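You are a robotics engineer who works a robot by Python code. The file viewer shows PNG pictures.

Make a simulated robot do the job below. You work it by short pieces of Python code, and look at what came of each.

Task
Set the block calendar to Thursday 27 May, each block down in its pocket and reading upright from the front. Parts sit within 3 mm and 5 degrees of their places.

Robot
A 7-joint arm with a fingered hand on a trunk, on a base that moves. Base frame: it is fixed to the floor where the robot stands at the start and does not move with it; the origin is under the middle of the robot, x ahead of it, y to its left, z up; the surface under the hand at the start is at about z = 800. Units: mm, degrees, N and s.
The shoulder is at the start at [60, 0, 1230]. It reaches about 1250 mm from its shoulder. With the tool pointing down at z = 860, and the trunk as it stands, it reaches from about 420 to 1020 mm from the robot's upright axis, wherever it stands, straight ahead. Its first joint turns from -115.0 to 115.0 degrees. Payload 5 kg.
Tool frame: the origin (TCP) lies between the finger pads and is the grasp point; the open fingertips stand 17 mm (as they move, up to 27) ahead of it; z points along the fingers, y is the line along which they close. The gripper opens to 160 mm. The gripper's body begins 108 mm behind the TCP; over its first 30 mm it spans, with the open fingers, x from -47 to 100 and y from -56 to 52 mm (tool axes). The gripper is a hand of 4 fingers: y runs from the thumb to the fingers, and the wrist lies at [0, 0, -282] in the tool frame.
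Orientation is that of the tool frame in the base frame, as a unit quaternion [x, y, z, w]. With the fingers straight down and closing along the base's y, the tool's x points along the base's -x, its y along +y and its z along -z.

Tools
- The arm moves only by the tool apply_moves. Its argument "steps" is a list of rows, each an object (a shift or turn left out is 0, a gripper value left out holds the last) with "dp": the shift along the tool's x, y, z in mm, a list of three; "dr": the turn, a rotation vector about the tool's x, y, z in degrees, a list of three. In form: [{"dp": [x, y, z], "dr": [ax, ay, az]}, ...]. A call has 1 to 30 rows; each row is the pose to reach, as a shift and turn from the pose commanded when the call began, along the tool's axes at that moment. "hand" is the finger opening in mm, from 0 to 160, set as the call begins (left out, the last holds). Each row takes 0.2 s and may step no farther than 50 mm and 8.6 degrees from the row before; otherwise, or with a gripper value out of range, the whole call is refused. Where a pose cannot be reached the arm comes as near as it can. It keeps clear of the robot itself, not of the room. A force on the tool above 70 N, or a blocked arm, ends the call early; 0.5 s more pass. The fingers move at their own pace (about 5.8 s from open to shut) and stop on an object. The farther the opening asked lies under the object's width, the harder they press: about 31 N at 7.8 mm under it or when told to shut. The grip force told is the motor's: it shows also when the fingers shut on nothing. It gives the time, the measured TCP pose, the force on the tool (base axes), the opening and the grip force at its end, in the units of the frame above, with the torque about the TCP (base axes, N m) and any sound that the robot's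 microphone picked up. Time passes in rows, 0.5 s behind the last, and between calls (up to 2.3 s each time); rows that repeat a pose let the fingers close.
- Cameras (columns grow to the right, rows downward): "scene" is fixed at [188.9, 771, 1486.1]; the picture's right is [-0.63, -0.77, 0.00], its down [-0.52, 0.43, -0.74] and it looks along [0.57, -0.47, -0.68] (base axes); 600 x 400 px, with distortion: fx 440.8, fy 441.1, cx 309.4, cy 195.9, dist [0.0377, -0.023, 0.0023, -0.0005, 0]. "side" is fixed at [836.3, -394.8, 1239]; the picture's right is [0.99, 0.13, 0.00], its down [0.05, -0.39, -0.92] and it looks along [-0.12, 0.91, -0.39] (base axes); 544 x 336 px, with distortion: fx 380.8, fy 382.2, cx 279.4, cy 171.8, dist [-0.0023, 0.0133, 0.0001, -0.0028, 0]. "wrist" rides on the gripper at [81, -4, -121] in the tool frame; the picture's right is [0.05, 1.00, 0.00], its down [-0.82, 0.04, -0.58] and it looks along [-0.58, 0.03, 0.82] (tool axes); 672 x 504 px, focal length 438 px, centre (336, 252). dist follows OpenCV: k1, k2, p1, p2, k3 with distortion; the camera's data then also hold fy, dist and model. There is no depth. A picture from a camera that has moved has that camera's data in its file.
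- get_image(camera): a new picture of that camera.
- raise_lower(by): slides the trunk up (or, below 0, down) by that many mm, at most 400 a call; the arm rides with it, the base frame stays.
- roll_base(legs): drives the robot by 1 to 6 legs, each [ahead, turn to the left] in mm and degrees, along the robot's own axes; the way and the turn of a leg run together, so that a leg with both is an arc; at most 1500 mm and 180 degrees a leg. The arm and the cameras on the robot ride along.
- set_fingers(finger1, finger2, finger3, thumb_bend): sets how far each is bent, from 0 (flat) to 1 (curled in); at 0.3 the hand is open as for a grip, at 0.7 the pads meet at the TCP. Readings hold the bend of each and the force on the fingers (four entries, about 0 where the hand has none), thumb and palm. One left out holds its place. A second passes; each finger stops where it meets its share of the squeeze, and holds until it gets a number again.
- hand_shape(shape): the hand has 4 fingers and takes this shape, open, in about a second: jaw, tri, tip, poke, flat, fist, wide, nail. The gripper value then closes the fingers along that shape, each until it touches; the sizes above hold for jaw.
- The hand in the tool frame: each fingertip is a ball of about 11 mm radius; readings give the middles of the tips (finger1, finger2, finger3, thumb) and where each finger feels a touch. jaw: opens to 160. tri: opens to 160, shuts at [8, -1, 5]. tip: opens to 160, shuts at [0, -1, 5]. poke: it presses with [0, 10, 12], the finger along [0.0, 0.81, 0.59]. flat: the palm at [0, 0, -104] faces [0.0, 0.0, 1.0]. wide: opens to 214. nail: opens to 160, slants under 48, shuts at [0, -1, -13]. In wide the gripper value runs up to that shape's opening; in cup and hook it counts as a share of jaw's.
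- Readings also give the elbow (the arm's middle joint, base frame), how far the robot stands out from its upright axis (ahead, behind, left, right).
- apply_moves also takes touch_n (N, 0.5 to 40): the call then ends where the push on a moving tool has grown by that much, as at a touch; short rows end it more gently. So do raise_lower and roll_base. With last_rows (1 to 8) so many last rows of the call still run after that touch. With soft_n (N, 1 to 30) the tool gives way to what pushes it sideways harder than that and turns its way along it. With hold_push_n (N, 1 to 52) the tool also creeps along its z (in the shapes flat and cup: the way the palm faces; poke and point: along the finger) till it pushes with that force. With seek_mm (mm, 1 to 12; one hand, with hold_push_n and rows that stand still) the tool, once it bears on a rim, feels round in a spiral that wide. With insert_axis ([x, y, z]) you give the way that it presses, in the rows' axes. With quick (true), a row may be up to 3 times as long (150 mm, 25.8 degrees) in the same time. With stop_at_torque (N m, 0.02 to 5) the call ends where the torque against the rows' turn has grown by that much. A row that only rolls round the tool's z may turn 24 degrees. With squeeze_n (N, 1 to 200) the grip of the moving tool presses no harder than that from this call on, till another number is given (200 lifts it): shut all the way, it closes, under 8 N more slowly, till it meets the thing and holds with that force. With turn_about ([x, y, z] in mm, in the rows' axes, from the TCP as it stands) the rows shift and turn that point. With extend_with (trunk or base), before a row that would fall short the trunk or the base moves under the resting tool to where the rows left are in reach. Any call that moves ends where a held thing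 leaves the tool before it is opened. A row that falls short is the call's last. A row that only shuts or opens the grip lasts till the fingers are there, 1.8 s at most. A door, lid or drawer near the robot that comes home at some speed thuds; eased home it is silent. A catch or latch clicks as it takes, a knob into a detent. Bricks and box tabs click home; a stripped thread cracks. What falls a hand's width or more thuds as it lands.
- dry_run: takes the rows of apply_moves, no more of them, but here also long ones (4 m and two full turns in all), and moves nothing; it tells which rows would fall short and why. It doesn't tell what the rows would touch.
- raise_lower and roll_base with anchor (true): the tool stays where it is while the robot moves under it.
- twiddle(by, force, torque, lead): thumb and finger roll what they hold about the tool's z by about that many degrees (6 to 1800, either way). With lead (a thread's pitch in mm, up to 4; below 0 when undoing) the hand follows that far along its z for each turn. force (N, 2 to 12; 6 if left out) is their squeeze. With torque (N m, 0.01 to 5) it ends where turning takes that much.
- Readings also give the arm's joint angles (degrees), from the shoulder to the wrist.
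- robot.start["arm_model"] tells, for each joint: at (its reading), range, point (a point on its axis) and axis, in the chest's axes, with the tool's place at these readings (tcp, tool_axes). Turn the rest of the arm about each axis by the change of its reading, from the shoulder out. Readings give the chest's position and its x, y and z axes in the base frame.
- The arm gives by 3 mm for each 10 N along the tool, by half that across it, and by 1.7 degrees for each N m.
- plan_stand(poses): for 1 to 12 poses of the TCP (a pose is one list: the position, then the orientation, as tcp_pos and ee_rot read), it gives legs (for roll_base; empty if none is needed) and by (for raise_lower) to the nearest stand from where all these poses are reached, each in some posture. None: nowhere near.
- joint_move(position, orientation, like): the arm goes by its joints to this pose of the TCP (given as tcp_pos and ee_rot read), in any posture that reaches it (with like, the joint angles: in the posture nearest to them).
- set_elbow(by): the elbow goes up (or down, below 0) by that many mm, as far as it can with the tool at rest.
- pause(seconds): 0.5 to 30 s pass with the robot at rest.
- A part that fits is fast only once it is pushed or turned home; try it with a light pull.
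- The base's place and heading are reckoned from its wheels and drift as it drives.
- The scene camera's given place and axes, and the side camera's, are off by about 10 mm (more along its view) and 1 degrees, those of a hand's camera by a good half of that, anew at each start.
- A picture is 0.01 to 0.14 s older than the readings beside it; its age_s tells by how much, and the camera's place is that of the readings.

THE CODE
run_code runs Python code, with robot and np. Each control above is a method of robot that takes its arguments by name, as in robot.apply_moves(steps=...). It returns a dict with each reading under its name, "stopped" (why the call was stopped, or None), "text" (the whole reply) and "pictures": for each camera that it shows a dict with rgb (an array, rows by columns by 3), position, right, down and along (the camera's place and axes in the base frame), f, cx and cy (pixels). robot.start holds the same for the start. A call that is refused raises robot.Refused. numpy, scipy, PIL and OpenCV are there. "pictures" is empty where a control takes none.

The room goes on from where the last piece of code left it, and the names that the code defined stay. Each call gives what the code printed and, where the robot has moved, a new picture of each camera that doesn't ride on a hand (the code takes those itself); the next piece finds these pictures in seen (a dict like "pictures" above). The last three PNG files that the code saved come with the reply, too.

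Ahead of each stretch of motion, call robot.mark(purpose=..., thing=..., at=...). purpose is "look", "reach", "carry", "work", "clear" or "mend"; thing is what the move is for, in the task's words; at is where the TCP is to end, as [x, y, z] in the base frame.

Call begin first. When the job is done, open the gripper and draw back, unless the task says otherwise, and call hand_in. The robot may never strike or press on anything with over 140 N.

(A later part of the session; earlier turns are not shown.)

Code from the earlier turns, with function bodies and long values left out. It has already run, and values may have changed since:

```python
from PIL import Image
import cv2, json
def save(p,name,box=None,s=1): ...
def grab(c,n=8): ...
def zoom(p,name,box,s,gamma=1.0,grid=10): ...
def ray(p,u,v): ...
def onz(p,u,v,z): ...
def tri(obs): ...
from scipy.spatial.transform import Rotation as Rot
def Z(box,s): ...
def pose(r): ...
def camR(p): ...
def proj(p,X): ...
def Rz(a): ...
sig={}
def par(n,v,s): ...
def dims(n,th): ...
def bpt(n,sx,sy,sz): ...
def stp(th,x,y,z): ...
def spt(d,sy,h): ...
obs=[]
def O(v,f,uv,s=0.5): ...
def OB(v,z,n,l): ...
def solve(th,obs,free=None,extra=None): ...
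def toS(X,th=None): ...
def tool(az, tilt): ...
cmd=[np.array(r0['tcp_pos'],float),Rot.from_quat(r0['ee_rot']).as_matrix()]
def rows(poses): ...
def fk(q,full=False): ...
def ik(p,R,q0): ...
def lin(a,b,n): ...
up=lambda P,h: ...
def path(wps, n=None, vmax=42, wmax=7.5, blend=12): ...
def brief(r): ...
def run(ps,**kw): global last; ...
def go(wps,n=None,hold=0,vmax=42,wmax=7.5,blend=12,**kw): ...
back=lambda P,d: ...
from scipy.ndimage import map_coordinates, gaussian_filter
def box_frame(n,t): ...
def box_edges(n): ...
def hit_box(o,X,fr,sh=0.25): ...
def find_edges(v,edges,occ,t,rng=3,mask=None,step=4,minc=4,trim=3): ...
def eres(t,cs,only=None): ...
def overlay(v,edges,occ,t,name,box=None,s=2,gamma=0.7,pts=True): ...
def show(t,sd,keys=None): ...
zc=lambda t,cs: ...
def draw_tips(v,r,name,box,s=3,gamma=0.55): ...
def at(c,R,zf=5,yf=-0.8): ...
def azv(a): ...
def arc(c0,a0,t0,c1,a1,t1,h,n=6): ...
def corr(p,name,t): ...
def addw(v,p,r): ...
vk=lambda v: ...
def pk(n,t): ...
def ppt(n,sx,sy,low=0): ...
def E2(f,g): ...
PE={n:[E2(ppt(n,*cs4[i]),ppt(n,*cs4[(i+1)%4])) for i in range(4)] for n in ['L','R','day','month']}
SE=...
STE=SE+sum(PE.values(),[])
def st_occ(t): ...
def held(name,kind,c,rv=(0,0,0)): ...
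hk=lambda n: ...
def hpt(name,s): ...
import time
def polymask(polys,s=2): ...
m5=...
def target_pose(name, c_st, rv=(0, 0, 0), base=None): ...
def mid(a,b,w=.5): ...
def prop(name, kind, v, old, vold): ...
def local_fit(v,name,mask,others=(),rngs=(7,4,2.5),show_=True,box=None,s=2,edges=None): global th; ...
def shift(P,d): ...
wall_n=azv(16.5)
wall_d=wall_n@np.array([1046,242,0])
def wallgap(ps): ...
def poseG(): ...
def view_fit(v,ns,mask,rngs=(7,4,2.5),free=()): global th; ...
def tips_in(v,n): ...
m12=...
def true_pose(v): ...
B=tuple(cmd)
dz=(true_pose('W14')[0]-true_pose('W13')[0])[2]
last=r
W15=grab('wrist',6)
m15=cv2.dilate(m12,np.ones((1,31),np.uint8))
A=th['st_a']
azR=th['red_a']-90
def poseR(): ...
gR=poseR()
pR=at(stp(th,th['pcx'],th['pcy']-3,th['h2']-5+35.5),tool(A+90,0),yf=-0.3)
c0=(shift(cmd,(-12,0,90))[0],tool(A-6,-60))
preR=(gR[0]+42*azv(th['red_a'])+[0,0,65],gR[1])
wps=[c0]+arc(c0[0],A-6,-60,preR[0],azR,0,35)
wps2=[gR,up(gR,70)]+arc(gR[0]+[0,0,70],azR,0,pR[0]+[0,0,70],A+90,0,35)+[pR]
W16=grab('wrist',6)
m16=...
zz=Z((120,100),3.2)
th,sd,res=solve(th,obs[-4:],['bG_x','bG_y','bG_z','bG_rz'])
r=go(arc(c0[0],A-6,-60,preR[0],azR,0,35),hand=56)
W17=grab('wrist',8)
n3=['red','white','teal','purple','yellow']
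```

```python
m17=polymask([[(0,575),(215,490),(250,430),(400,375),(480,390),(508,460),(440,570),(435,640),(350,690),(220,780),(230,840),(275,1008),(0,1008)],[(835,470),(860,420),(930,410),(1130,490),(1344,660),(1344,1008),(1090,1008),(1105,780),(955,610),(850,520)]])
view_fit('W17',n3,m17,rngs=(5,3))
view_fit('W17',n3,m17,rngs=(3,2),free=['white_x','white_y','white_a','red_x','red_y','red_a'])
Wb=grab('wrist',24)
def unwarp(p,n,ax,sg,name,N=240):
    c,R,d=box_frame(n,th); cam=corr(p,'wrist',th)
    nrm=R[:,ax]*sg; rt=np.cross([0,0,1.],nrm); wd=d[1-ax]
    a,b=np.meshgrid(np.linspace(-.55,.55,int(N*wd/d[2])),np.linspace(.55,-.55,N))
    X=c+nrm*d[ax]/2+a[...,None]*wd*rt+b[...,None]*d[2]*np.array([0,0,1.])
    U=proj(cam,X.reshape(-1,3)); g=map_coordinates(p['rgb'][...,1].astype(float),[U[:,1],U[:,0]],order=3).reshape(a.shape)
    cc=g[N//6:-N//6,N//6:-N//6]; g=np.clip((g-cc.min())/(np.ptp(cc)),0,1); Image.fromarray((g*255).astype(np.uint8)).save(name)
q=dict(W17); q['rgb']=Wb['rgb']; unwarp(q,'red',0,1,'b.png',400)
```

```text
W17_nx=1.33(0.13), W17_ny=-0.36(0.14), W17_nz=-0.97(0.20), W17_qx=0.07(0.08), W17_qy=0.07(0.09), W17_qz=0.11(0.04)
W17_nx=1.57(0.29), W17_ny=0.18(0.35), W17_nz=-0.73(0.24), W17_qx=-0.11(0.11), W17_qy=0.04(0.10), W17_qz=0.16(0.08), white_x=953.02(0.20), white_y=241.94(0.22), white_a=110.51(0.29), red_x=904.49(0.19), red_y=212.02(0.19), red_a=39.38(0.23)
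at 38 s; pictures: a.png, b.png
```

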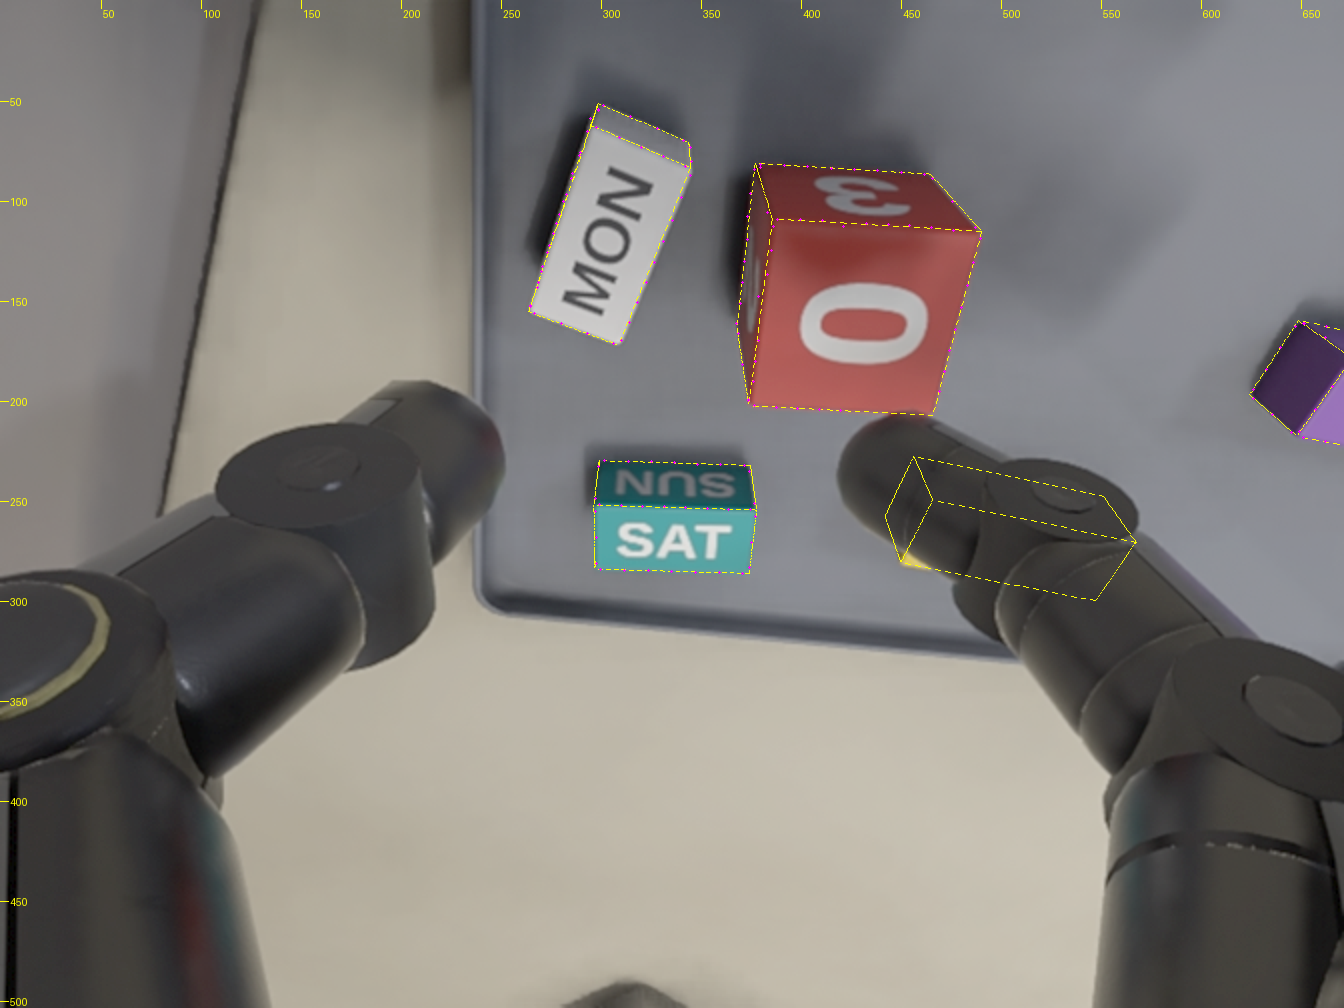

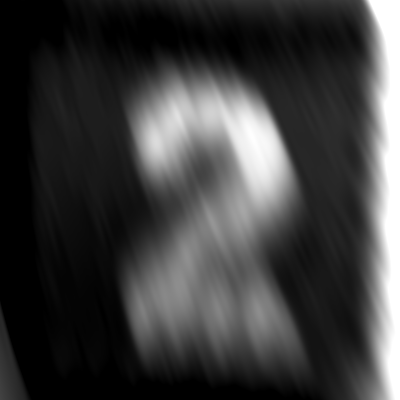

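```python
def boxdist(X,n):
    c,R,d=box_frame(n,th); q=abs(R.T@(X-c))-d/2; return np.linalg.norm(np.maximum(q,0))+min(q.max(),0)
off=true_pose('W17')[0]-cmd[0]; print(off)
azR=th['red_a']-90; gR=poseR()
for t in last['fingertips']: print({n:round(boxdist(gR[0]+gR[1]@np.array(t),n),1) for n in n3})
g=(gR[0]-off*0.8,gR[1])
r=go([up(g,42),g],vmax=20,blend=7)
W18=grab('wrist',6); addw('W18',W18,last)
view_fit('W18',n3,m17,rngs=(5,3)); print(tips_in('W18','red'))
p_,R_=true_pose('W18')
for t in last['fingertips']+[[30,95,5],[-30,95,5]]: print({n:round(boxdist(p_+R_@np.array(t),n),1) for n in n3})
```

```text
[-0.47024388 -0.12692455  0.28007899]
{'red': np.float64(104.6), 'white': np.float64(166.8), 'teal': np.float64(169.5), 'purple': np.float64(49.5), 'yellow': np.float64(106.3)}
{'red': np.float64(16.9), 'white': np.float64(82.5), 'teal': np.float64(82.1), 'purple': np.float64(92.7), 'yellow': np.float64(57.8)}
{'red': np.float64(105.0), 'white': np.float64(176.7), 'teal': np.float64(146.0), 'purple': np.float64(33.5), 'yellow': np.float64(57.5)}
{'red': np.float64(18.3), 'white': np.float64(15.7), 'teal': np.float64(64.4), 'purple': np.float64(170.4), 'yellow': np.float64(95.1)}
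{'stopped': None, 'time_s': 39.7, 'tcp_pos': [902.4, 213.8, 845.7], 'ee_rot': [0.904, -0.427, 0.001, -0.001], 'wrist_force': [-0.6, 0.2, 1.1], 'moment': [0.04, -0.07, -0.02], 'grip_width': 55.8, 'finger_force': 0.1, 'finger forces': [0.1, 0.0, 0.0, 0.0, 1.3, 0.0], 'fingertips': [[29.7, 125.1, -14.9], [0.3, 38.3, 6.9], [-29.8, 124.9, -16.0], [-0.3, -40.3, 3.7]], 'joint angles': [12.7, 86.6, 69.5, 60.0, 103.4, -74.0, 5.4], 'chest position': [0.2, 0.3, 1230.3]}
   touch [None, None, None, [6.9, -45.7, 17.5]]
   joints allow a turn about the tool's z of [170.0, -170.0]
err [-0.33 -0.44  0.29] [ 0.05 -0.15  0.05]
W18_nx=0.13(0.04), W18_ny=0.66(0.05), W18_nz=1.00(0.09), W18_qx=-0.18(0.05), W18_qy=-0.27(0.05), W18_qz=0.09(0.03)
[[-124.5  -26.3   34.8]
 [ -37.7    3.2   13.1]
 [-124.5   33.2   35.5]
 [  40.9    4.1   16.6]]
{'red': np.float64(103.8), 'white': np.float64(166.1), 'teal': np.float64(168.8), 'purple': np.float64(50.0), 'yellow': np.float64(106.0)}
{'red': np.float64(16.1), 'white': np.float64(82.0), 'teal': np.float64(81.3), 'purple': np.float64(93.7), 'yellow': np.float64(57.5)}
{'red': np.float64(104.4), 'white': np.float64(176.3), 'teal': np.float64(145.3), 'purple': np.float64(34.1), 'yellow': np.float64(57.3)}
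{'red': np.float64(19.2), 'white': np.float64(16.8), 'teal': np.float64(63.9), 'purple': np.float64(171.3), 'yellow': np.float64(95.6)}
{'red': np.float64(72.8), 'white': np.float64(133.2), 'teal': np.float64(142.2), 'purple': np.float64(53.6), 'yellow': np.float64(96.2)}
{'red': np.float64(73.8), 'white': np.float64(145.2), 'teal': np.float64(113.1), 'purple': np.float64(35.3), 'yellow': np.float64(38.5)}
at 40 s; pictures: scene, side, a.png
```

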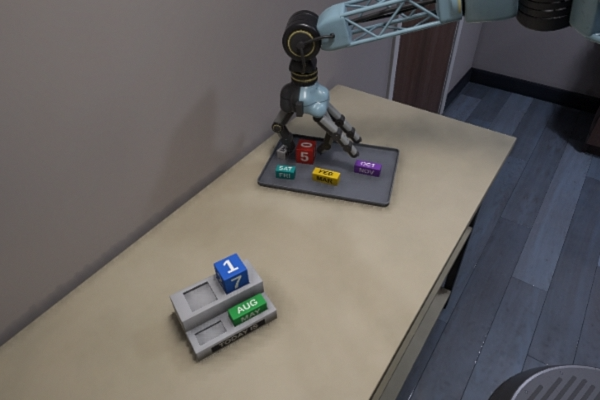

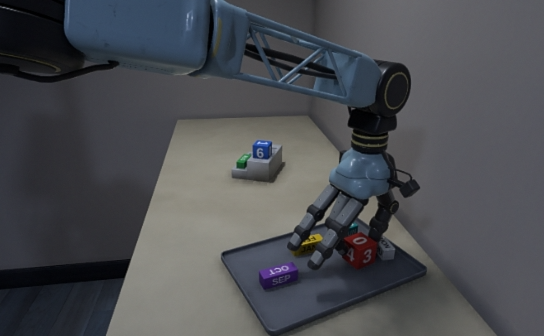

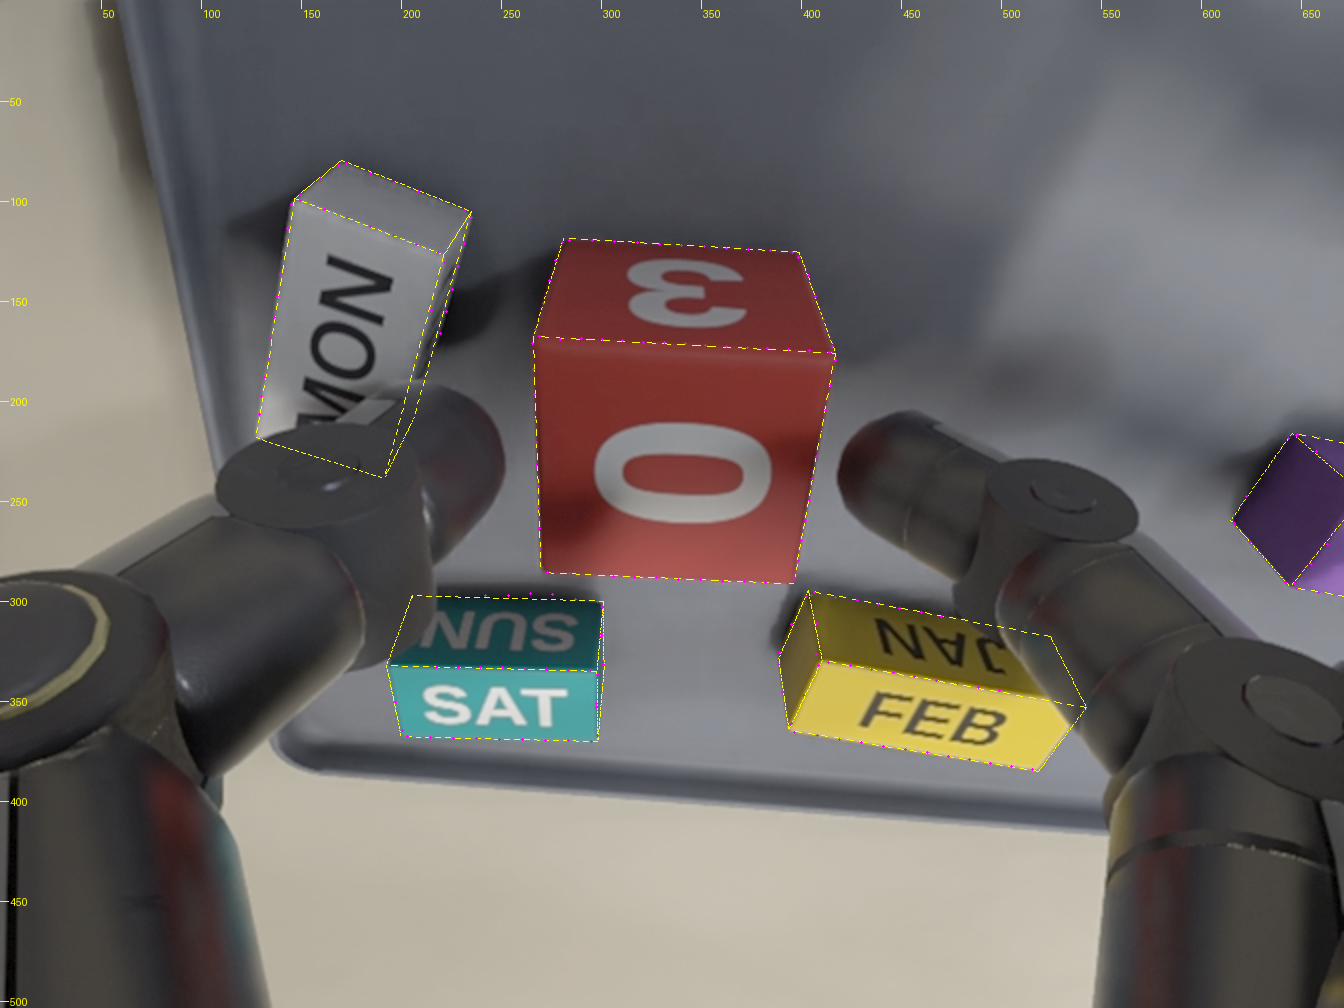

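```python
g=up(tuple(cmd),0.7)
r=run([g]*3,hand=30,squeeze_n=14)
W19=grab('wrist',6); addw('W19',W19,last)
overlay('W19',sum([box_edges(n) for n in n3],[]),[box_frame(n,th) for n in n3],th,'a.png',None,2,0.6)
```

```text
{'stopped': None, 'time_s': 41.4, 'tcp_pos': [902.5, 213.7, 845.3], 'ee_rot': [0.904, -0.427, 0.002, 0.0], 'wrist_force': [0.3, -0.2, 0.5], 'moment': [-0.04, -0.01, 0.0], 'grip_width': 40.7, 'finger_force': 13.9, 'finger forces': [0.0, 12.2, 0.1, 0.0, 12.2, 0.0], 'fingertips': [[29.8, 102.2, 2.1], [0.4, 29.5, 6.0], [-30.3, 99.4, 2.2], [-0.3, -31.9, 3.3]], 'joint angles': [12.7, 86.6, 69.5, 60.0, 103.4, -74.0, 5.4], 'chest position': [0.3, 0.2, 1230.3]}
   mean force [-0.15, -0.11, -0.04]
   touch [None, [0.1, 21.4, 5.6], None, [-0.4, -22.5, 3.2]]
   joints allow a turn about the tool's z of [170.0, -170.0]
err [-0.23 -0.54 -0.81] [-0.1  -0.21  0.05]
at 41 s; pictures: scene, side, a.png
```

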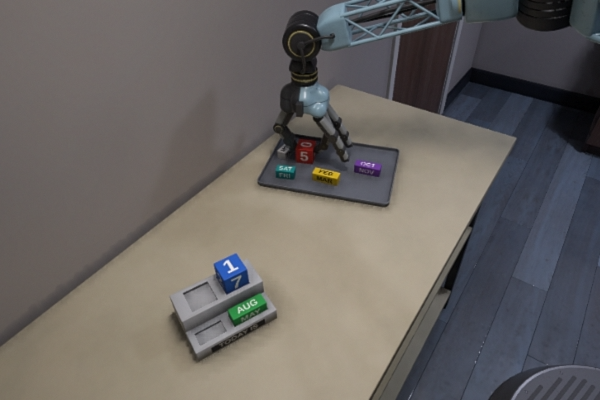

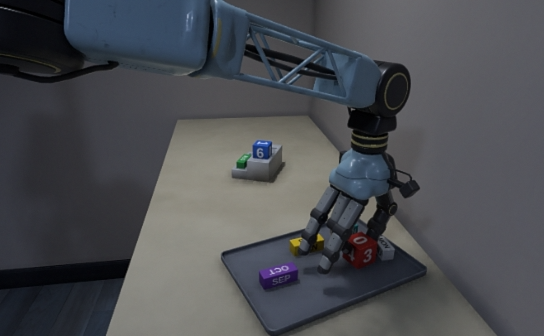

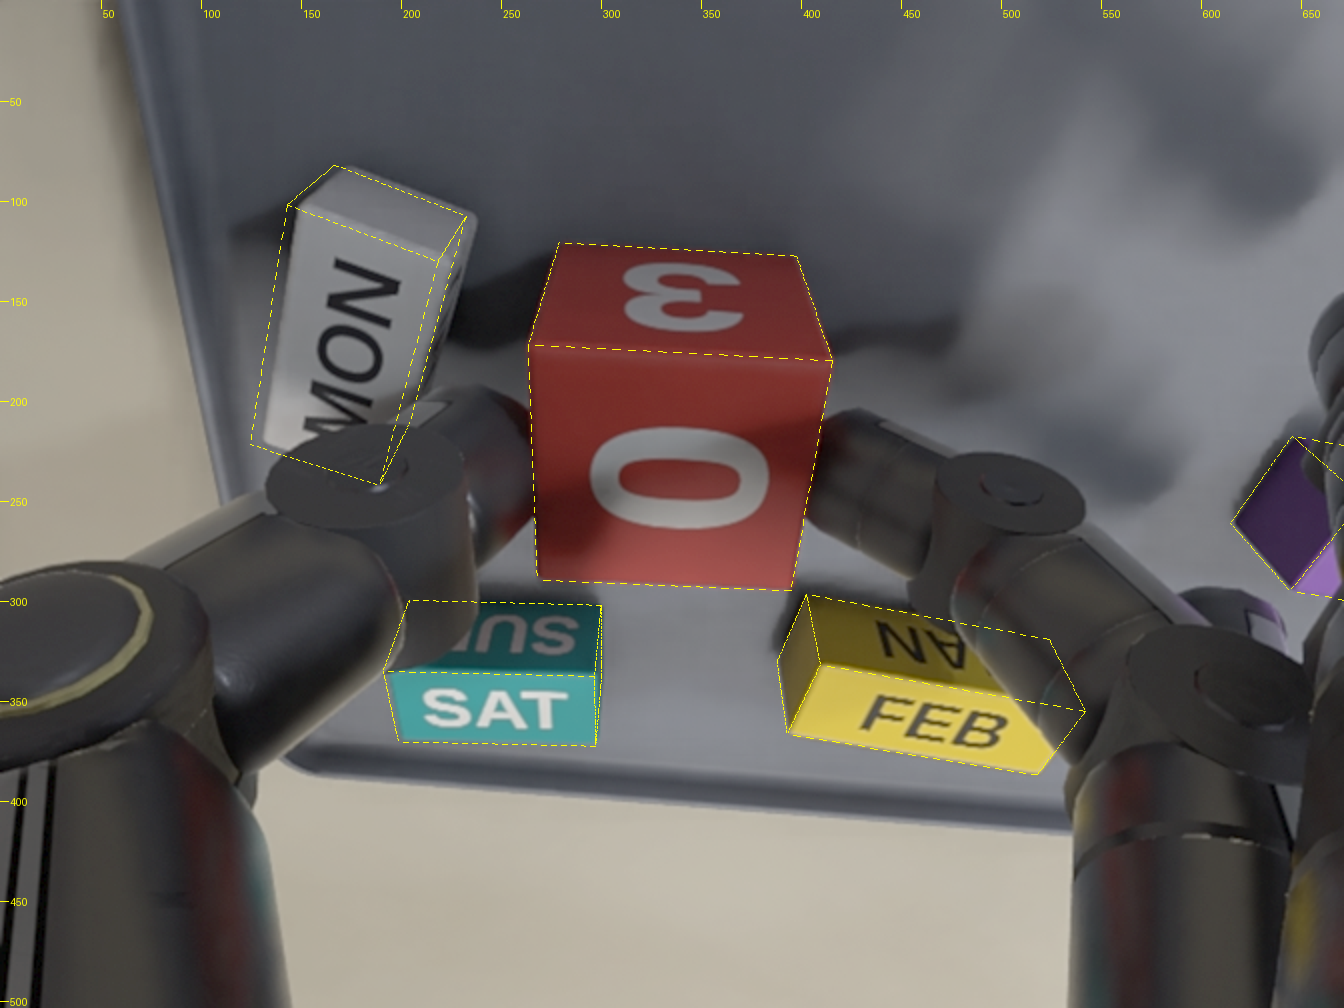

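```python
A=th['st_a']
pR=at(stp(th,th['pcx'],th['pcy']-3.6,th['h2']-5+37),tool(A+90,0),yf=-0.3)
g=tuple(cmd); c0=(g[0]+[-4,0,65],g[1])
wps=[c0]+arc(c0[0],azR,0,pR[0]+[0,0,85],A+90,0,30)+[up(pR,15)]
ps=path(wps); print(len(ps),wallgap(ps),[min(round(wall_d-wall_n@(p+R@np.array(x))) for p,R in ps) for x in([43,112,5],[-43,112,5])]); print(robot.dry_run(steps=rows(ps+[pR]))['text'])
print([round(boxdist(p+R@np.array([3.6,0,20.4]),'bB'),1) for p,R in ps[-8:]],[toS(p).round().tolist() for p,R in ps[-8:]])
```

```text
23 [146, 92, 130] [128, 169]
every row is in reach
fingertips at the last pose, as now bent (base frame): [[768.0, 657.0, 895.0], [692.0, 636.0, 891.0], [759.0, 597.0, 895.0], [631.0, 643.0, 894.0]]
[np.float64(86.5), np.float64(76.8), np.float64(70.2), np.float64(66.1), np.float64(70.1), np.float64(52.9), np.float64(40.6), np.float64(40.0)] [[148.0, -71.0, 182.0], [133.0, -49.0, 183.0], [117.0, -28.0, 182.0], [101.0, -6.0, 181.0], [86.0, 16.0, 179.0], [77.0, 27.0, 150.0], [77.0, 27.0, 122.0], [77.0, 27.0, 108.0]]
at 41 s; pictures: scene, side
```

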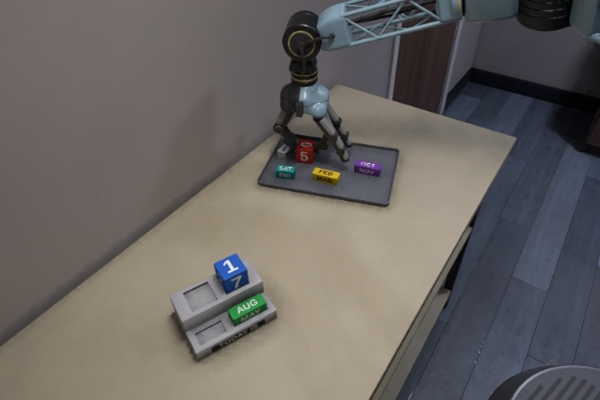

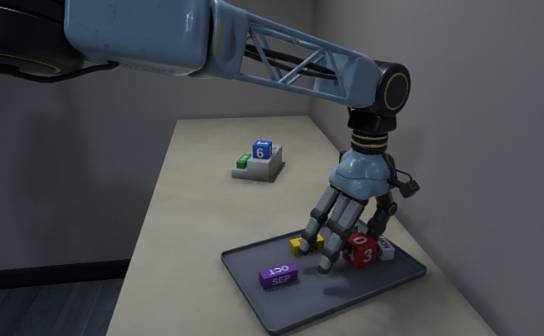

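```python
robot.mark(purpose="carry",thing="red digit block (2)",at=pR[0].round().tolist())
r=run(ps)
W20=grab('wrist',6); addw('W20',W20,last)
p19,R19=true_pose('W19'); p20,R20=true_pose('W20'); cR=box_frame('red',th)[0]
held('r20','red',toS(p20+R20@R19.T@(cR-p19)))
for k,v in zip(hk('bG'),(22,-30.3,32.5,0,0,0)): th[k]=v
local_fit('W20','r20',m5,others=('bB','bG'),box=(120,0,560,420),s=3,edges=SE+PE['L']+PE['day']+box_edges('bB'),rngs=(7,4,2.5))
```

```text
{'stopped': None, 'time_s': 46.5, 'tcp_pos': [663.3, 639.6, 913.2], 'ee_rot': [0.749, 0.662, 0.001, 0.0], 'wrist_force': [0.0, 0.2, -1.4], 'moment': [0.02, 0.02, -0.01], 'grip_width': 40.8, 'finger_force': 13.8, 'finger forces': [0.0, 12.1, 0.0, 0.0, 12.1, 0.0], 'fingertips': [[29.9, 98.4, 3.2], [0.4, 29.5, 6.0], [-30.0, 95.3, 3.7], [-0.3, -31.9, 3.3]], 'joint angles': [-19.0, 86.7, 78.8, 58.8, 98.6, -82.1, -96.1], 'chest position': [0.3, 0.4, 1230.5]}
   touch [None, [0.0, 22.9, 6.2], None, [-0.8, -21.4, 3.5]]
   joints allow a turn about the tool's z of [270.0, -70.0]
err [0.16 0.61 0.63] [ 0.08 -0.09 -0.14]
W20_nx=-1.60(0.11), W20_ny=-1.08(0.09), W20_nz=0.26(0.11), W20_qx=-0.17(0.09), W20_qy=-0.61(0.10), W20_qz=-0.06(0.06), r20_x=76.15(0.12), r20_y=29.84(0.12), r20_z=90.25(0.23), r20_rx=-0.94(0.13), r20_ry=-0.02(0.28), r20_rz=-0.47(0.18)
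rms px 1.0704090964965778 0.5301587296222774
at 46 s; pictures: scene, side, a.png
```

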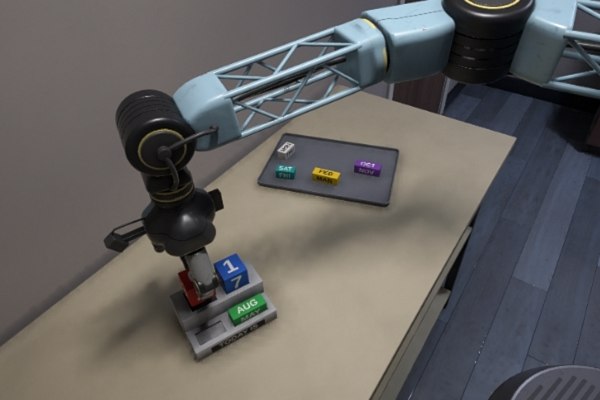

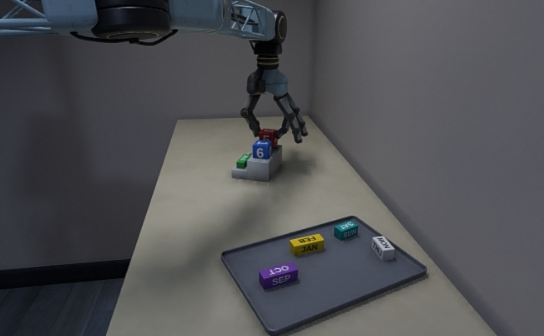

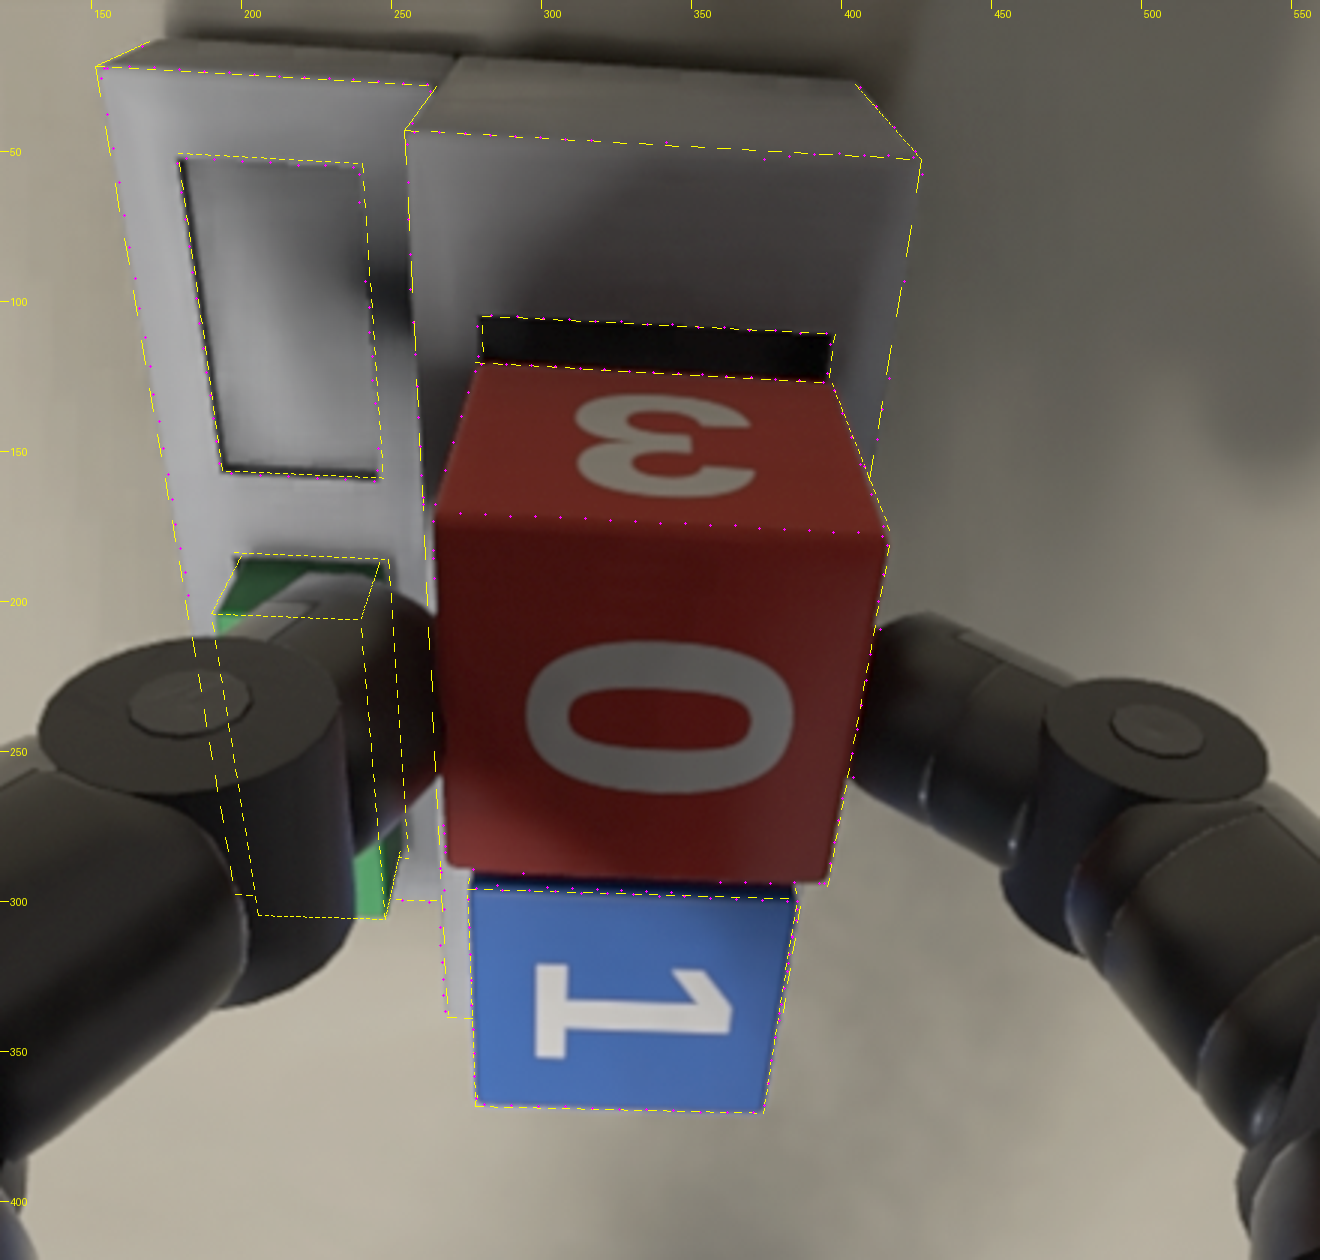

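```python
sig['bG_rx']=(0,0.5);sig['bG_ry']=(0,0.5)
zz=Z((120,0),3)
for f,q_ in [(ppt('L',-1,1),(479,316)),(ppt('L',1,1),(833,334)),(ppt('day',-1,1),(177,156)),(ppt('day',1,1),(360,166)),(ppt('day',-1,-1),(221,473)),(ppt('day',1,-1),(381,480)),(ppt('month',-1,1),(231,557)),(ppt('month',1,1),(387,562))]: O('W20',f,zz(*q_),0.3)
O('W20',hpt('bG',(-1,1,1)),zz(213,614));O('W20',hpt('bG',(1,-1,1)),zz(386,917))
t0=time.time()
th,sd,res=solve(th,obs,extra=lambda t,cs:np.r_[zc(t,cs),eres(t,cs)]); print(time.time()-t0)
show(th,sd,[k for k in th if k[:2] in('st','h1','h2','bB','bG','z0','zt','cu','bw','Lm','Ld','pc','pb','pd','pm','wr')]+vk('W20')+hk('r20')+hk('g15'))
overlay('W20',STE+sum([box_edges(n) for n in('r20','bB','bG')],[]),st_occ(th)+[box_frame(n,th) for n in('r20','bB','bG')],th,'a.png',(140,0,440,240),4.5)
```

```text
77.98669528961182
wrist_tx=-1.56(0.44), wrist_rx=-0.17(0.07), wrist_ty=-1.18(0.44), wrist_ry=0.45(0.07), wrist_tz=4.56(0.56), wrist_rz=0.03(0.08), zt=804.70(0.53), cube=43.42(0.07), bw=23.23(0.04), Lm=63.27(0.12), Ld=45.31(0.13), st_x=583.54(0.52), st_y=622.31(0.52), st_a=-7.07(0.08), z0=804.25(1.12), st_W=148.49(0.27), st_d1=45.79(0.09), st_d2=107.08(0.20), h1=24.98(1.05), h2=56.32(1.05), pcx=77.04(0.14), pcy=30.60(0.06), pcs=45.01(0.09), pbx=22.28(0.05), pbw=25.48(0.06), pdy=39.86(0.09), pdl=47.02(0.14), pmy=-30.70(0.07), pml=65.08(0.14), pdep=4.86(0.23), pdep2=4.35(0.70), bB_x=76.71(0.16), bB_rx=0.33(0.09), bB_y=-30.90(0.07), bB_ry=-0.02(0.11), bB_z=72.68(1.05), bB_rz=-0.22(0.08), bG_x=22.65(0.19), bG_rx=0.62(0.44), bG_y=-30.26(0.14), bG_ry=-1.04(0.69), bG_z=32.62(1.10), bG_rz=0.02(0.20), W20_nx=-0.46(0.57), W20_ny=-0.74(0.59), W20_nz=-0.01(0.43), W20_qx=-0.22(0.11), W20_qy=-0.56(0.14), W20_qz=-0.06(0.09), r20_x=76.20(0.19), r20_y=29.49(0.16), r20_z=89.72(1.09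), r20_rx=-1.00(0.13), r20_ry=-0.02(0.29), r20_rz=-0.41(0.17), g15_x=22.19(0.30), g15_y=-30.48(0.14), g15_z=33.12(1.11), g15_rx=1.65(0.59), g15_ry=-1.70(0.35), g15_rz=0.96(0.39)
at 46 s; pictures: a.png
```

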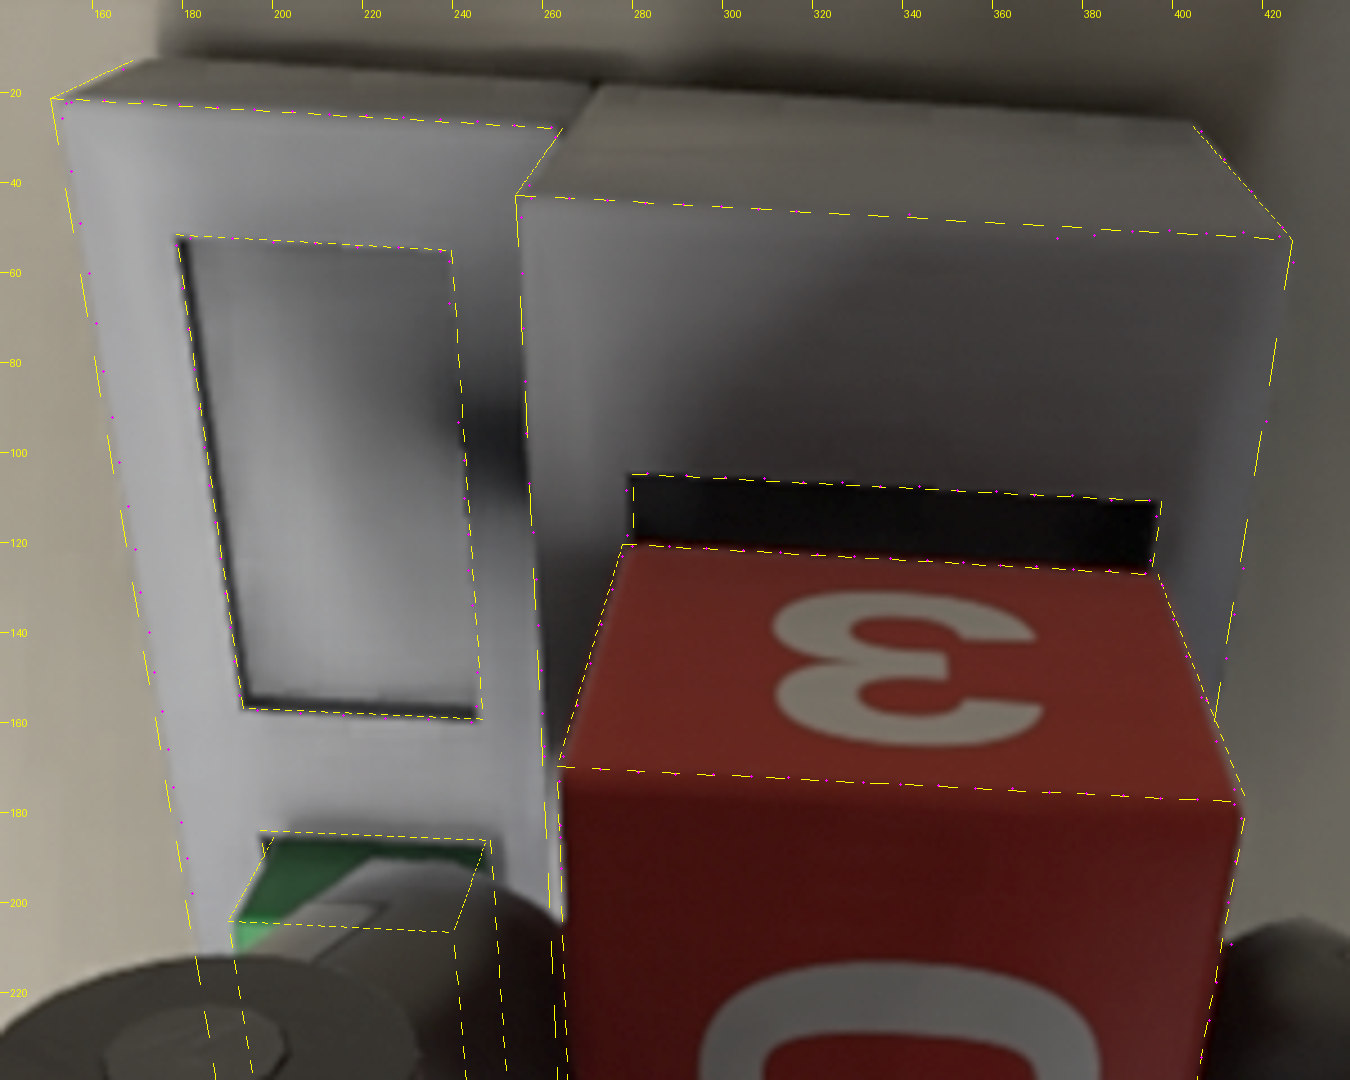

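```python
B=(cmd[0].copy(),Rz(0.3)@cmd[1])
r=run([shift(B,(0.45,1.15,-z)) for z in (3,7,10,12.5,14.5,16,17,17.8)],touch_n=3)
W21=grab('wrist',6); addw('W21',W21,last)
prop('r21','red','W21','r20','W20')
local_fit('W21','r21',m5,others=('bB','bG'),box=(120,0,560,420),s=3,edges=SE+PE['L']+PE['day']+box_edges('bB'),rngs=(5,3,2))
```

```text
{'stopped': None, 'time_s': 48.6, 'tcp_pos': [663.4, 641.0, 893.9], 'ee_rot': [0.746, 0.666, 0.001, 0.0], 'wrist_force': [0.2, 0.2, 0.6], 'moment': [0.02, -0.01, 0.0], 'grip_width': 40.8, 'finger_force': 14.0, 'finger forces': [0.0, 12.6, 0.1, 0.0, 12.3, 0.0], 'fingertips': [[29.9, 98.4, 3.2], [0.4, 29.5, 6.0], [-30.0, 95.3, 3.7], [-0.3, -31.9, 3.3]], 'joint angles': [-19.3, 87.7, 78.3, 58.3, 98.1, -81.1, -96.7], 'chest position': [0.2, 0.5, 1230.5]}
   touch [None, [0.8, 22.1, 6.9], None, [-0.1, -21.5, 2.9]]
   joints allow a turn about the tool's z of [270.0, -70.0]
err [-0.33  0.93 -0.87] [ 0.08 -0.09  0.14]
W21_nx=0.33(0.06), W21_ny=0.11(0.06), W21_nz=0.11(0.09), W21_qx=-0.11(0.07), W21_qy=-0.26(0.09), W21_qz=-0.08(0.05), r21_x=76.84(0.11), r21_y=30.51(0.19), r21_z=72.34(0.22), r21_rx=-0.36(0.23), r21_ry=0.07(0.33), r21_rz=0.35(0.19)
rms px 0.704581055458059 0.4119567987874817
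at 49 s; pictures: scene, side, a.png
```

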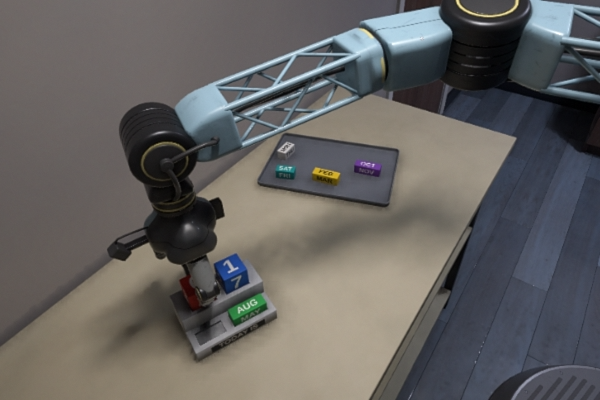

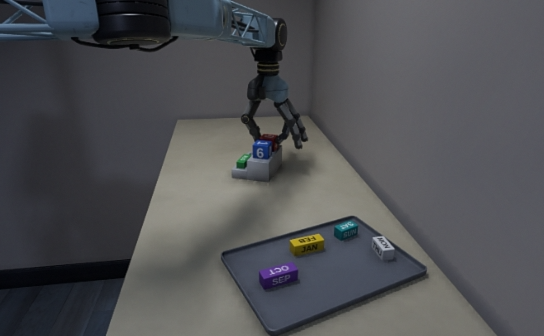

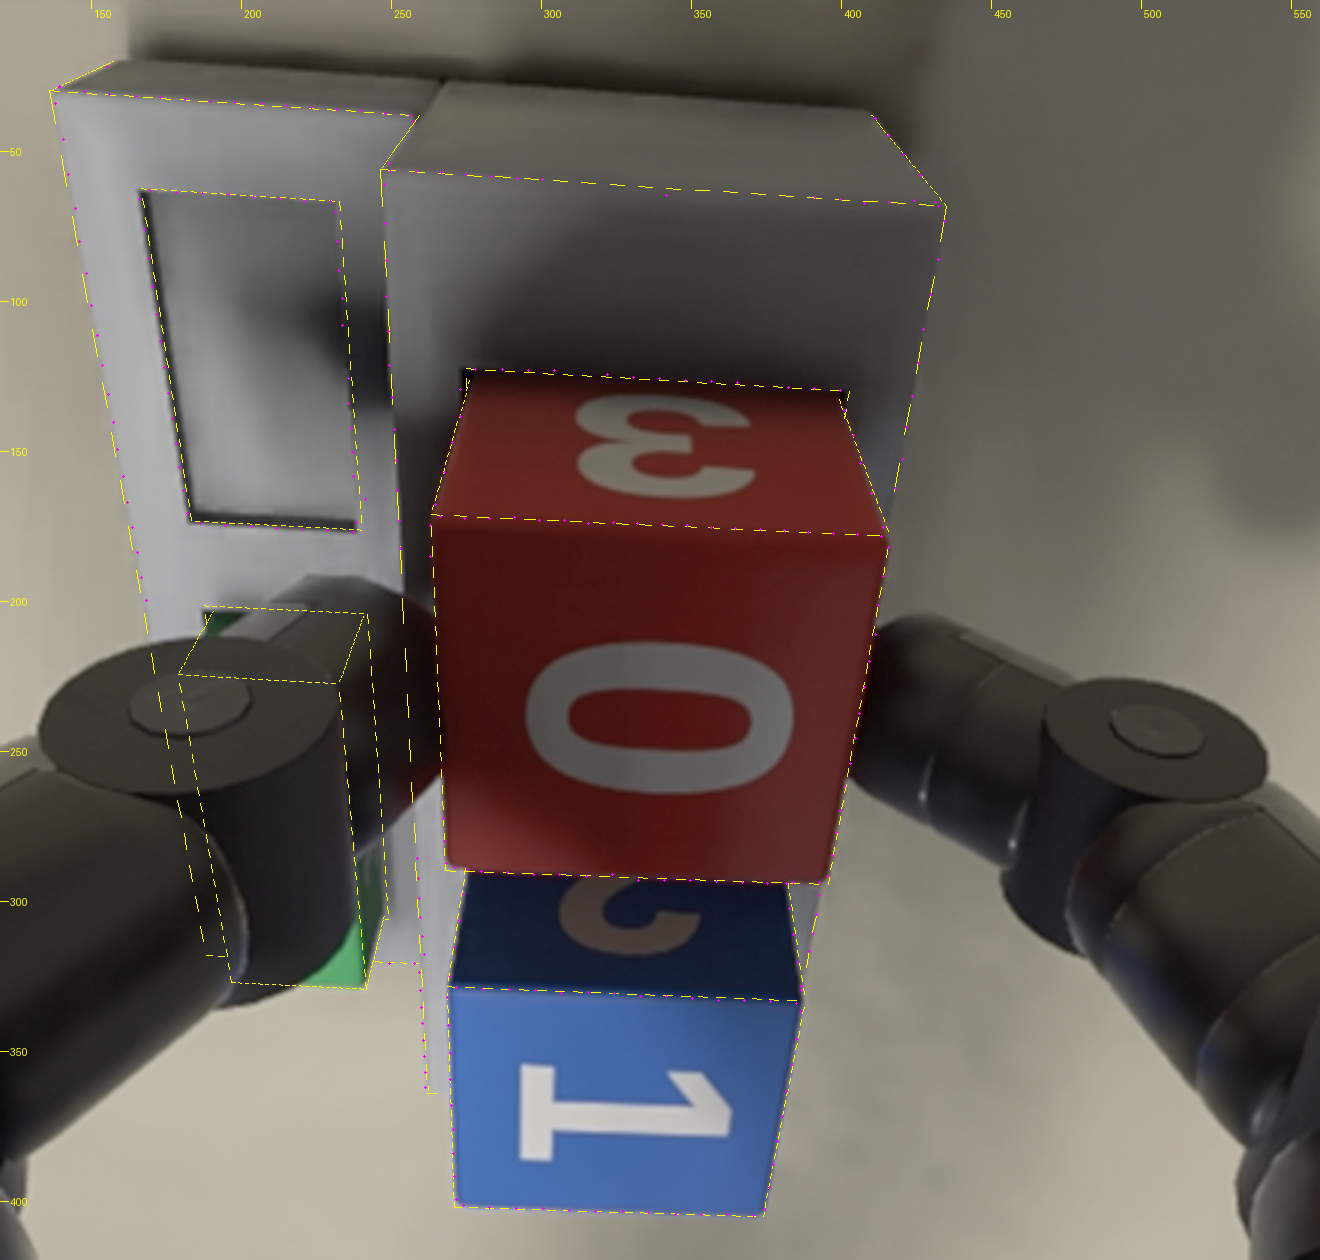

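```python
robot.mark(purpose="clear",thing="red digit block (2)",at=(cmd[0]+[0,0,55]).round().tolist())
r=run([tuple(cmd)],hand=58)
for a,dv in zip('xya',(-1.3,-1,-0.7)): par('white2_'+a,th['white_'+a]+dv,20)
_d0=dims
def dims(n,t): return _d0('white' if n=='white2' else n,t)
Rx=lambda a:Rot.from_euler('x',a,degrees=True).as_matrix()
bW=-28
def poseW(): return at(np.array([th['white2_x'],th['white2_y'],th['zt']+18.2]),tool(th['white2_a']-90,bW)@Rx(-2.4),yf=0,zf=5.2)
gW=poseW(); A=th['st_a']
c0=up(tuple(cmd),55); pre=up(gW,40)
wps=[c0]+arc(c0[0],A+90,0,pre[0]+[-12,-3,30],th['white2_a']-90,bW,20)+[pre]
ps=path(wps); print(len(ps),wallgap(ps+[gW]),min(round(wall_d-wall_n@(p+R@np.array([100,0,-108]))) for p,R in ps)); d=robot.dry_run(steps=rows(ps+[gW]))['text']; print(d)
if d.startswith('every row is in reach'):
    robot.mark(purpose="reach",thing="white weekday block (THU)",at=gW[0].round().tolist())
    r=run(ps); print(r['bend'])
    W22=grab('wrist',6); addw('W22',W22,last); S22=grab('scene',8)
    n4=['white2','teal','purple','yellow']
    overlay('W22',sum([box_edges(n) for n in n4],[]),[box_frame(n,th) for n in n4],th,'a.png',None,2,0.6)
    zoom(S22,'b.png',(160,235,290,370),6)
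```

```text
{'stopped': None, 'time_s': 50.3, 'tcp_pos': [663.4, 641.2, 893.6], 'ee_rot': [0.746, 0.666, 0.001, 0.0], 'wrist_force': [0.2, -0.6, -0.3], 'moment': [-0.01, 0.0, -0.02], 'grip_width': 58.5, 'finger_force': 0.1, 'finger forces': [0.0, 0.0, 0.0, 0.0, 0.0, 0.0], 'fingertips': [[30.0, 124.2, -13.8], [0.6, 38.2, 6.3], [-29.8, 122.8, -12.7], [0.7, -40.8, 4.2]], 'joint angles': [-19.4, 87.8, 78.3, 58.3, 98.1, -81.1, -96.7], 'chest position': [0.3, 0.5, 1230.5]}
   mean force [-0.34, -0.04, 0.36]
   joints allow a turn about the tool's z of [270.0, -70.0]
err [-0.33  1.13 -1.17] [ 0.08 -0.09  0.14]
16 [226, 71, 95] 56
every row is in reach
fingertips at the last pose, as now bent (base frame): [[1007.0, 130.0, 858.0], [964.0, 204.0, 823.0], [957.0, 113.0, 829.0], [938.0, 279.0, 822.0]]
{'stopped': None, 'time_s': 54.0, 'tcp_pos': [948.5, 240.4, 866.5], 'ee_rot': [0.957, 0.162, 0.241, -0.021], 'wrist_force': [0.4, -0.1, 0.3], 'moment': [-0.04, 0.0, -0.02], 'grip_width': 58.7, 'finger_force': 0.1, 'finger forces': [0.0, 0.0, 0.0, 0.0, 0.0, 0.0], 'fingertips': [[30.2, 125.0, -14.9], [0.6, 38.2, 6.3], [-29.9, 125.0, -15.2], [0.7, -40.8, 4.2]], 'joint angles': [21.0, 87.6, 73.2, 78.8, 73.2, -54.7, -42.5], 'chest position': [0.2, 0.2, 1230.2]}
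   joints allow a turn about the tool's z of [200.0, -130.0]
err [-0.73  0.46 -0.98] [-0.08  0.09  0.27]
[0.01, 0.56, 0.01, 0.55]
at 54 s; pictures: scene, side, a.png, b.png
```

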